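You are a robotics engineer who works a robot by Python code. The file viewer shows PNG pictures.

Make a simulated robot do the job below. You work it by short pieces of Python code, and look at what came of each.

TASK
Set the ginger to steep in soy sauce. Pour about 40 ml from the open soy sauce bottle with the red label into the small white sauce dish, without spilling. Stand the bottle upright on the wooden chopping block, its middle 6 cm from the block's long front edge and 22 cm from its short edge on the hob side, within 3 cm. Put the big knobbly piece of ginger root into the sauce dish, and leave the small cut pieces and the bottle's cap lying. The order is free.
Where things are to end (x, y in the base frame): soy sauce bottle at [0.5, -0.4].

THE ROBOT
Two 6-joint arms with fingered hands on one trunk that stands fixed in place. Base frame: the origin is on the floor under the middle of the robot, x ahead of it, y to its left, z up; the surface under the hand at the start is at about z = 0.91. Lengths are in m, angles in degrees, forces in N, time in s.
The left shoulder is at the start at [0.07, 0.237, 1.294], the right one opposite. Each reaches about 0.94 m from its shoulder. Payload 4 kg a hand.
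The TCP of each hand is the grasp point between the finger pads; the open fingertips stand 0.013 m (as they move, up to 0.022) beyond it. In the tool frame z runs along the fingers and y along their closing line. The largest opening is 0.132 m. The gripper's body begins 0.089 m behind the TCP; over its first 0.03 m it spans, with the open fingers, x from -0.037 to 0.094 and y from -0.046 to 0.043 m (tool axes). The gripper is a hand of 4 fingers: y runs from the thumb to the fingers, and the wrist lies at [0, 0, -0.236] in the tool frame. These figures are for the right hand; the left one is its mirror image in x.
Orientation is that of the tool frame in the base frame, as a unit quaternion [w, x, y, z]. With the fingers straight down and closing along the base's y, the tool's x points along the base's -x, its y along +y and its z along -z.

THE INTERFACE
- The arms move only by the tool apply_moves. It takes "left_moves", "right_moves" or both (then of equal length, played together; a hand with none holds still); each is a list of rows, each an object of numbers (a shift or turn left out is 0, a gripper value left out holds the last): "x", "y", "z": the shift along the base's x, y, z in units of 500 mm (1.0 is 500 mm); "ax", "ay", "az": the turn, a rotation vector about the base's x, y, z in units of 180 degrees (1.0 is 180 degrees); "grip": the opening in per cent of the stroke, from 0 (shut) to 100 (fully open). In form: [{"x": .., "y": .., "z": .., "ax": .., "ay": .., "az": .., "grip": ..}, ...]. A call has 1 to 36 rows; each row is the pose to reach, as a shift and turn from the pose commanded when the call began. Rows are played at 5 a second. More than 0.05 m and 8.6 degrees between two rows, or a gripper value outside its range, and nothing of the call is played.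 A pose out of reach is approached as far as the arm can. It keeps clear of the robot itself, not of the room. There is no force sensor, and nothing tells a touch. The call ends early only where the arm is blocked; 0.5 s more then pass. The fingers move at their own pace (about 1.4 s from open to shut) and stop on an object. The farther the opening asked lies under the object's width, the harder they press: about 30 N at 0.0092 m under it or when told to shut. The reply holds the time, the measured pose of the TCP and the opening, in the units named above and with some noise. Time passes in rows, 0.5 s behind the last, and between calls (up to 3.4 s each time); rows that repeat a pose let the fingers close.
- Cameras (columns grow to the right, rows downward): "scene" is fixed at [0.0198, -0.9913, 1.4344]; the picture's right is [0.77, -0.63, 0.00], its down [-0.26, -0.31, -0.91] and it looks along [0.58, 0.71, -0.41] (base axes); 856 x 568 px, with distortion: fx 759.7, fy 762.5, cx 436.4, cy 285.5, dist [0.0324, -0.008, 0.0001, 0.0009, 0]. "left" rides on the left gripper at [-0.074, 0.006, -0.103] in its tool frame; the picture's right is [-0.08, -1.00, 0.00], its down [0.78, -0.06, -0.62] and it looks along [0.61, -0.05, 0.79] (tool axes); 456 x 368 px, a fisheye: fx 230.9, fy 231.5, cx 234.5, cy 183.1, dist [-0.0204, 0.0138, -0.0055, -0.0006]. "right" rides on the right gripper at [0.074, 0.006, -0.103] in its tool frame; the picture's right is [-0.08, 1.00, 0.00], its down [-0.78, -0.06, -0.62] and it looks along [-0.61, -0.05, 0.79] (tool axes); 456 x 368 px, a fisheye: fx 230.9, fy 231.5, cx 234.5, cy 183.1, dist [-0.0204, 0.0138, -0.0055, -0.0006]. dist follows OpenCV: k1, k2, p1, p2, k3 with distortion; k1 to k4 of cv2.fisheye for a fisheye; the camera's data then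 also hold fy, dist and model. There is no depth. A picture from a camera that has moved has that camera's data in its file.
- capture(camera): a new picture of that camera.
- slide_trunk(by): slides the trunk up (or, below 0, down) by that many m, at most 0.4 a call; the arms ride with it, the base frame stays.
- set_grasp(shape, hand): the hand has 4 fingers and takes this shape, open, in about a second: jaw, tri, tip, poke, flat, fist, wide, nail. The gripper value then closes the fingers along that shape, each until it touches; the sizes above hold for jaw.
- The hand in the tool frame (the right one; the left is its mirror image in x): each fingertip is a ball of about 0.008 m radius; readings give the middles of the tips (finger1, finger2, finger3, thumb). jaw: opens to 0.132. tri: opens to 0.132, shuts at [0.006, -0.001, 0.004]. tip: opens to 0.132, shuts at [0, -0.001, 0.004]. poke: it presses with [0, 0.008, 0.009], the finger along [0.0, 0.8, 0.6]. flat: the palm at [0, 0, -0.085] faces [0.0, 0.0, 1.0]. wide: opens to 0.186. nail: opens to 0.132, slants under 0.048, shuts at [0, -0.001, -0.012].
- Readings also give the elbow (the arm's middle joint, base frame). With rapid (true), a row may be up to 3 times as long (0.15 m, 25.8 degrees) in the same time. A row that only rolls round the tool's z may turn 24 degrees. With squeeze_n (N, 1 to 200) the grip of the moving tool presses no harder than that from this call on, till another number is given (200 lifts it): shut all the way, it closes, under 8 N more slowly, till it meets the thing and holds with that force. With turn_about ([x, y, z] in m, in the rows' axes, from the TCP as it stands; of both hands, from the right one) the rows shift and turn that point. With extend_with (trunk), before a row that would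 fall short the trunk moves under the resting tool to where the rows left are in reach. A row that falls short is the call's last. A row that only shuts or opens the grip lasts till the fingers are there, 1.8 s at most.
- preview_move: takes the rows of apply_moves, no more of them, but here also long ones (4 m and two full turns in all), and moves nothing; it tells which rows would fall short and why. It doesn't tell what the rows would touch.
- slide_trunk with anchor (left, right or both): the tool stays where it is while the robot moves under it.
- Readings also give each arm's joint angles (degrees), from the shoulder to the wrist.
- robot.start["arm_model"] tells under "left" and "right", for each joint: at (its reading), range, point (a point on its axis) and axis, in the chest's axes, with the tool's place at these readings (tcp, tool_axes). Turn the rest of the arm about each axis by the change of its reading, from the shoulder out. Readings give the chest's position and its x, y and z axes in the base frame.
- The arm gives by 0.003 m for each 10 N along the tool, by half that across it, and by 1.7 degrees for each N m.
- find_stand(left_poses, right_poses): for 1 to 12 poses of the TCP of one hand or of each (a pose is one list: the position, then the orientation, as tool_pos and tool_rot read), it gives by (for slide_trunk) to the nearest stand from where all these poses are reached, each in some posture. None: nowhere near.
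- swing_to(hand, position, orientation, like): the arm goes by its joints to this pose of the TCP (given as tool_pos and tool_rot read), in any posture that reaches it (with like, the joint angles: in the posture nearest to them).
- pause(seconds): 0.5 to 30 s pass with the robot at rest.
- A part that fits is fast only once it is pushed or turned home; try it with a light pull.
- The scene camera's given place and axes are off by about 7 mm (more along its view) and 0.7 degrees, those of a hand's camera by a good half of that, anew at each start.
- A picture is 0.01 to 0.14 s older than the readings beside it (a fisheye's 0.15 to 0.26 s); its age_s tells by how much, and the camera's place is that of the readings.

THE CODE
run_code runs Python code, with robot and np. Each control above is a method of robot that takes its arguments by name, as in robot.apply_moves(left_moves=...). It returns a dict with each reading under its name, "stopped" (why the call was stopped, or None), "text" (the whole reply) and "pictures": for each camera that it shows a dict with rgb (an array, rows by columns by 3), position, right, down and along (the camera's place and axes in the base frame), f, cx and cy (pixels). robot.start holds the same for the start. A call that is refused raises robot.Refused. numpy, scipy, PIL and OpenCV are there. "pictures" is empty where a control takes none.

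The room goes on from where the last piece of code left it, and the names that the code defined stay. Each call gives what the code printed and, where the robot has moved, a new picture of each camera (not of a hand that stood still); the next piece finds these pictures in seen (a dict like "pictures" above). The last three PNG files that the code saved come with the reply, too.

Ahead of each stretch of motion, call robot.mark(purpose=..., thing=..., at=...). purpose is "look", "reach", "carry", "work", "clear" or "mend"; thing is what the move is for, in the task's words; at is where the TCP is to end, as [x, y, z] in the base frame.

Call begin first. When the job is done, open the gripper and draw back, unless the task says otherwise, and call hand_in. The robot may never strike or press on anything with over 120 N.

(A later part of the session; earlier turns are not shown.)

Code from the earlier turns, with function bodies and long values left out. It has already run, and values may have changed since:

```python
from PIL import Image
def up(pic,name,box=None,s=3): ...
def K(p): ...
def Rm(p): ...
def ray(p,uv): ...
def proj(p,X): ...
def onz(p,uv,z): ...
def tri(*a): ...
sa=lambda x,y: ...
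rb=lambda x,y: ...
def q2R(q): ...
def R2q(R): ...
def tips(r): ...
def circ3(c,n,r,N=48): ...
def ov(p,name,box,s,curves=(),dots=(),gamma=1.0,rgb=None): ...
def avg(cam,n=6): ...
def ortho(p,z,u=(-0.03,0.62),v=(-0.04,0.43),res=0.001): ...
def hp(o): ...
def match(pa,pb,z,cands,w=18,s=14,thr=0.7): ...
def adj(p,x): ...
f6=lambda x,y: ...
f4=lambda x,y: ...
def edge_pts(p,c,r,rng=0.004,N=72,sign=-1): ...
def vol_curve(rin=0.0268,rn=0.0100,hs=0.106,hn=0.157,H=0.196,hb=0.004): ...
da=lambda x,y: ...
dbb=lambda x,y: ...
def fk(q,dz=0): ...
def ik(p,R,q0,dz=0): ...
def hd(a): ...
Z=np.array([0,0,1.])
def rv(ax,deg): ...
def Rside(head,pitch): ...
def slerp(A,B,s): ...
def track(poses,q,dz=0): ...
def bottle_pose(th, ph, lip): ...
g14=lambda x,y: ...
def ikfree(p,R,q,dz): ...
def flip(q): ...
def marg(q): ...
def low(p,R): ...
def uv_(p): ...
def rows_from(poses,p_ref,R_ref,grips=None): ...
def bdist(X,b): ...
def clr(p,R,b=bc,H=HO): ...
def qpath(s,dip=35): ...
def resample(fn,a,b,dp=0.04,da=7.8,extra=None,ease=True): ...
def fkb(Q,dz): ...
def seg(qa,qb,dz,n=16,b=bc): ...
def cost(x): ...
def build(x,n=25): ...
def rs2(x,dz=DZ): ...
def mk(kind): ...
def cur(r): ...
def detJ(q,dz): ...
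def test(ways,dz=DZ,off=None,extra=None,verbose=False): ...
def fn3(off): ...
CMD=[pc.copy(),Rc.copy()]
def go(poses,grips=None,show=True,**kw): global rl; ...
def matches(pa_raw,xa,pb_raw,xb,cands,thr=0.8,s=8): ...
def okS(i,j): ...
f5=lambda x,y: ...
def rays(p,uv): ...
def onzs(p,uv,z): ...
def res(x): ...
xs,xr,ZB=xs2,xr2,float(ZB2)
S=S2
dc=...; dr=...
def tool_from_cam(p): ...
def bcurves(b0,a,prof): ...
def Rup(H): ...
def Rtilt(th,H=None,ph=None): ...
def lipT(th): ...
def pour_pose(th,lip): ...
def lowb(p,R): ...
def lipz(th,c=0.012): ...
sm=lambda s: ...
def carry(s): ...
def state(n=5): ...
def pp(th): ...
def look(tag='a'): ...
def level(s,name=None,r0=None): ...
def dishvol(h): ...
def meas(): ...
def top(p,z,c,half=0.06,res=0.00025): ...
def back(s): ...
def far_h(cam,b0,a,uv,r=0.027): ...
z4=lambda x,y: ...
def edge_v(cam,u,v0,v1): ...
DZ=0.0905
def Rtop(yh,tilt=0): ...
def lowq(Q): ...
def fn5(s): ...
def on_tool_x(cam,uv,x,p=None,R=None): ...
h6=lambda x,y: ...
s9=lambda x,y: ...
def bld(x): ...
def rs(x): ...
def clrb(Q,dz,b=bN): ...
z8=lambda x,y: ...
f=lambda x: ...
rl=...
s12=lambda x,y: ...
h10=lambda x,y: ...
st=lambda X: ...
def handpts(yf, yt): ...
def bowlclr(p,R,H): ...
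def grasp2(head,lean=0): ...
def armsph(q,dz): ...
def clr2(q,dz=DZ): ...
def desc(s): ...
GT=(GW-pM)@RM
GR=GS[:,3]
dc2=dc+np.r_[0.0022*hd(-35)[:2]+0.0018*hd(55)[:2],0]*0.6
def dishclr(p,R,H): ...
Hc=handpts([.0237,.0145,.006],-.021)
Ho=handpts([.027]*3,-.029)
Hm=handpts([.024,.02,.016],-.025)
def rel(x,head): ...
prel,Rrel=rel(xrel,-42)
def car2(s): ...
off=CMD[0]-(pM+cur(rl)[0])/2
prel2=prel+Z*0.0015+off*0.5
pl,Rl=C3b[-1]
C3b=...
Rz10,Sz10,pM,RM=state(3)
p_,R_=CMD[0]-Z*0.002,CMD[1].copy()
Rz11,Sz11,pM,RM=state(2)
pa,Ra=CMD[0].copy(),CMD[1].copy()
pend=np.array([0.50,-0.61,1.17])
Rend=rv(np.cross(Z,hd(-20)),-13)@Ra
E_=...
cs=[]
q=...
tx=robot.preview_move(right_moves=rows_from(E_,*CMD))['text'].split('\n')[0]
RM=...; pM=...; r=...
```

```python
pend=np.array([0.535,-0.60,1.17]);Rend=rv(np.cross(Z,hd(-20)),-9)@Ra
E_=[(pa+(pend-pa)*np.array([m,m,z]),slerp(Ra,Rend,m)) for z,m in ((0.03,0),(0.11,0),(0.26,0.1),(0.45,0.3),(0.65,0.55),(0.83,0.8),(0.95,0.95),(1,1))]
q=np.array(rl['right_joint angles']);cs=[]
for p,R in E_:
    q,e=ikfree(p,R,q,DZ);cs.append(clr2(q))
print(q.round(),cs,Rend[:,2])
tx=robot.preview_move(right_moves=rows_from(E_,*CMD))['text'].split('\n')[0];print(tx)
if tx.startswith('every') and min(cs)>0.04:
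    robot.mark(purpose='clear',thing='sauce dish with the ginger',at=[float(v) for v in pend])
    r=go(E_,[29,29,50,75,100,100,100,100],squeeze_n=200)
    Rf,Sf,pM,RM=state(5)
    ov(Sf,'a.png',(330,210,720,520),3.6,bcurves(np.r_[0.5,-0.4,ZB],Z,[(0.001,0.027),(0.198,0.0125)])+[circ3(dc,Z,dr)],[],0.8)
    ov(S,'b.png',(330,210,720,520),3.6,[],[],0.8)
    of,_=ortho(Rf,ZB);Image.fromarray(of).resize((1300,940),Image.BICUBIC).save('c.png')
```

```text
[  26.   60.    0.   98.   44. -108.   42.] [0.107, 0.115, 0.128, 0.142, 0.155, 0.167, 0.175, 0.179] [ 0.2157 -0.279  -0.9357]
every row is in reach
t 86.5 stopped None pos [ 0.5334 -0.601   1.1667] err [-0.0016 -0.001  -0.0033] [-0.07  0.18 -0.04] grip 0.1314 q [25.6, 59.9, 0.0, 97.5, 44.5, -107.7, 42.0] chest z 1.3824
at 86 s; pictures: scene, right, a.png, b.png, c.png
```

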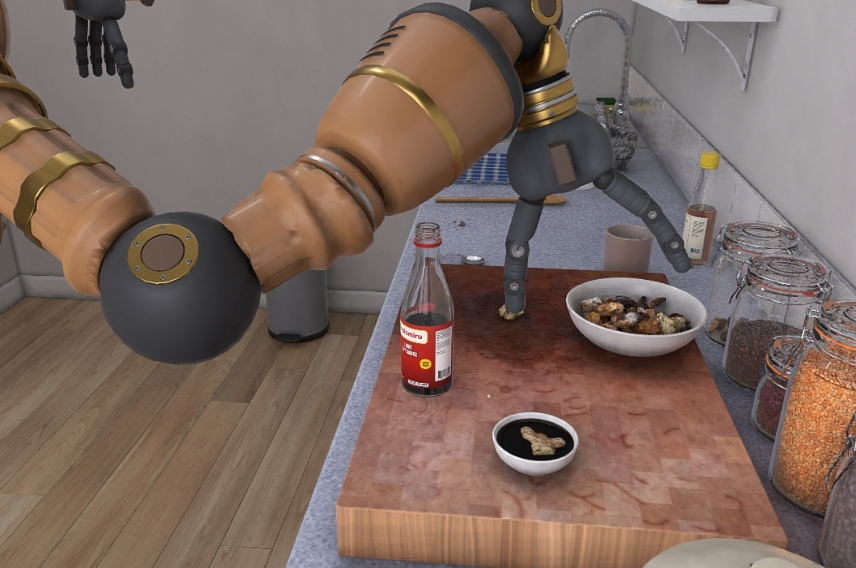

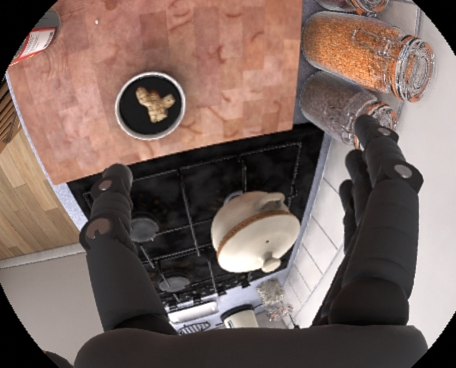

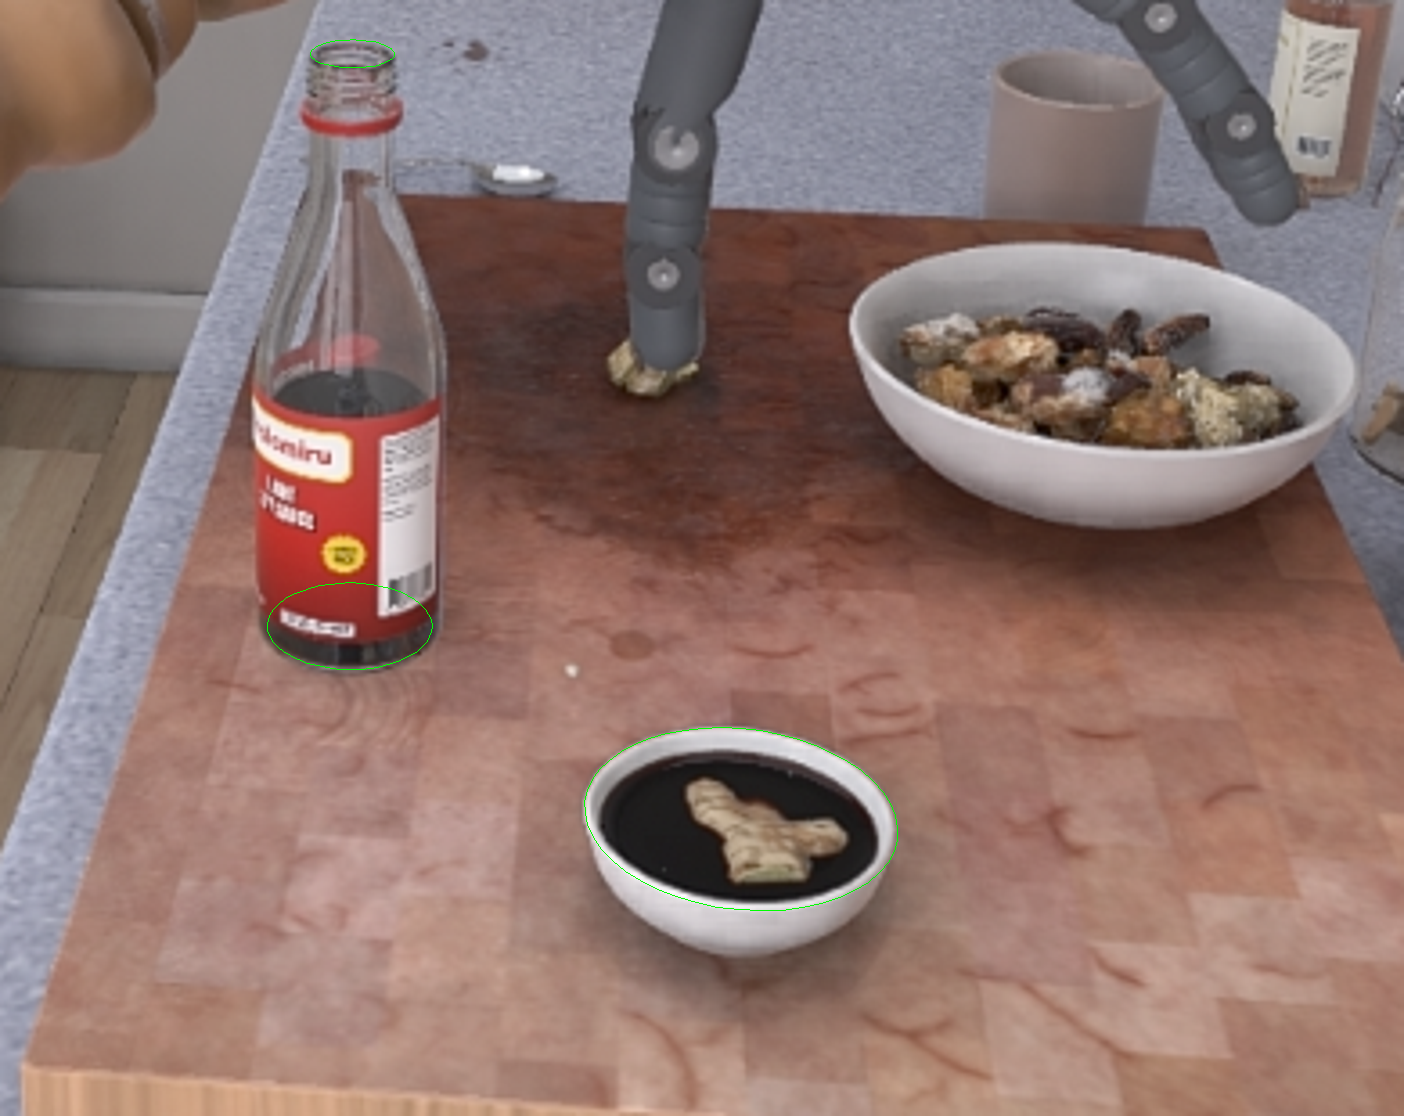

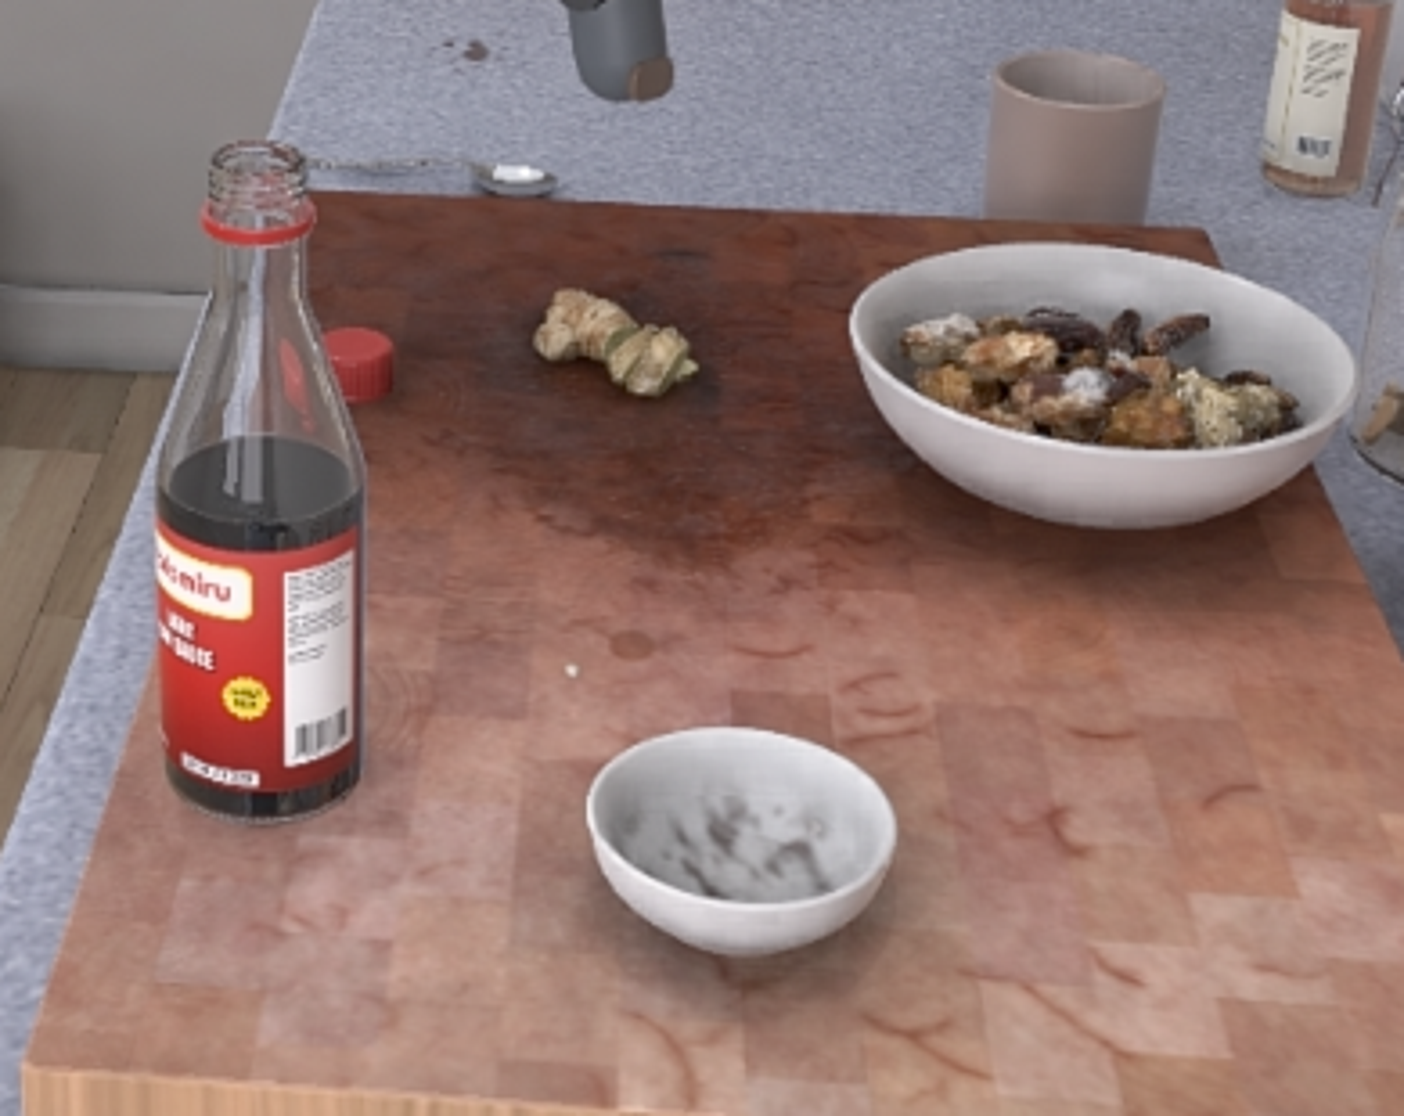

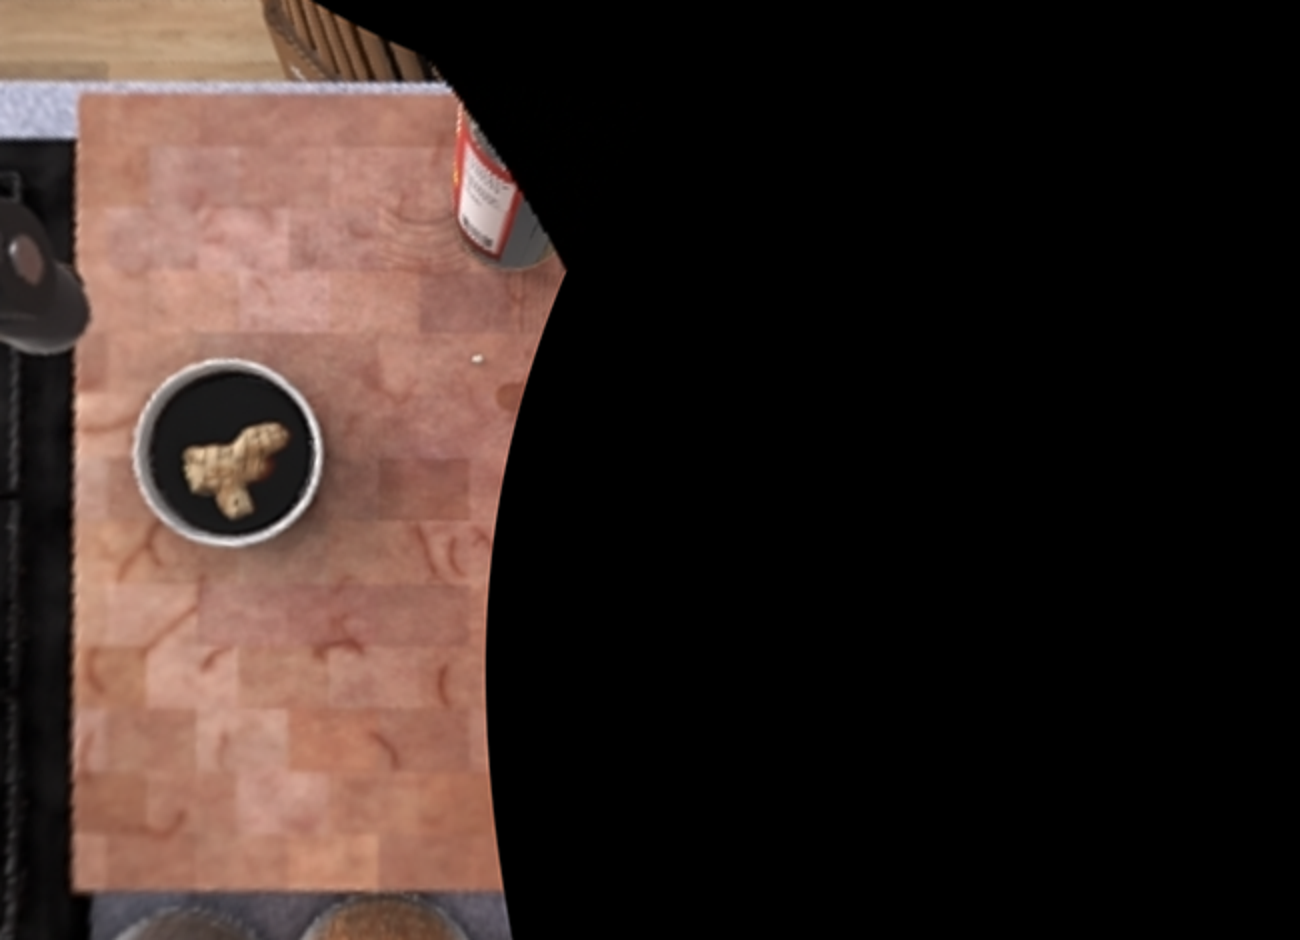

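Request:
hand_in()

```text
Handed in.
```

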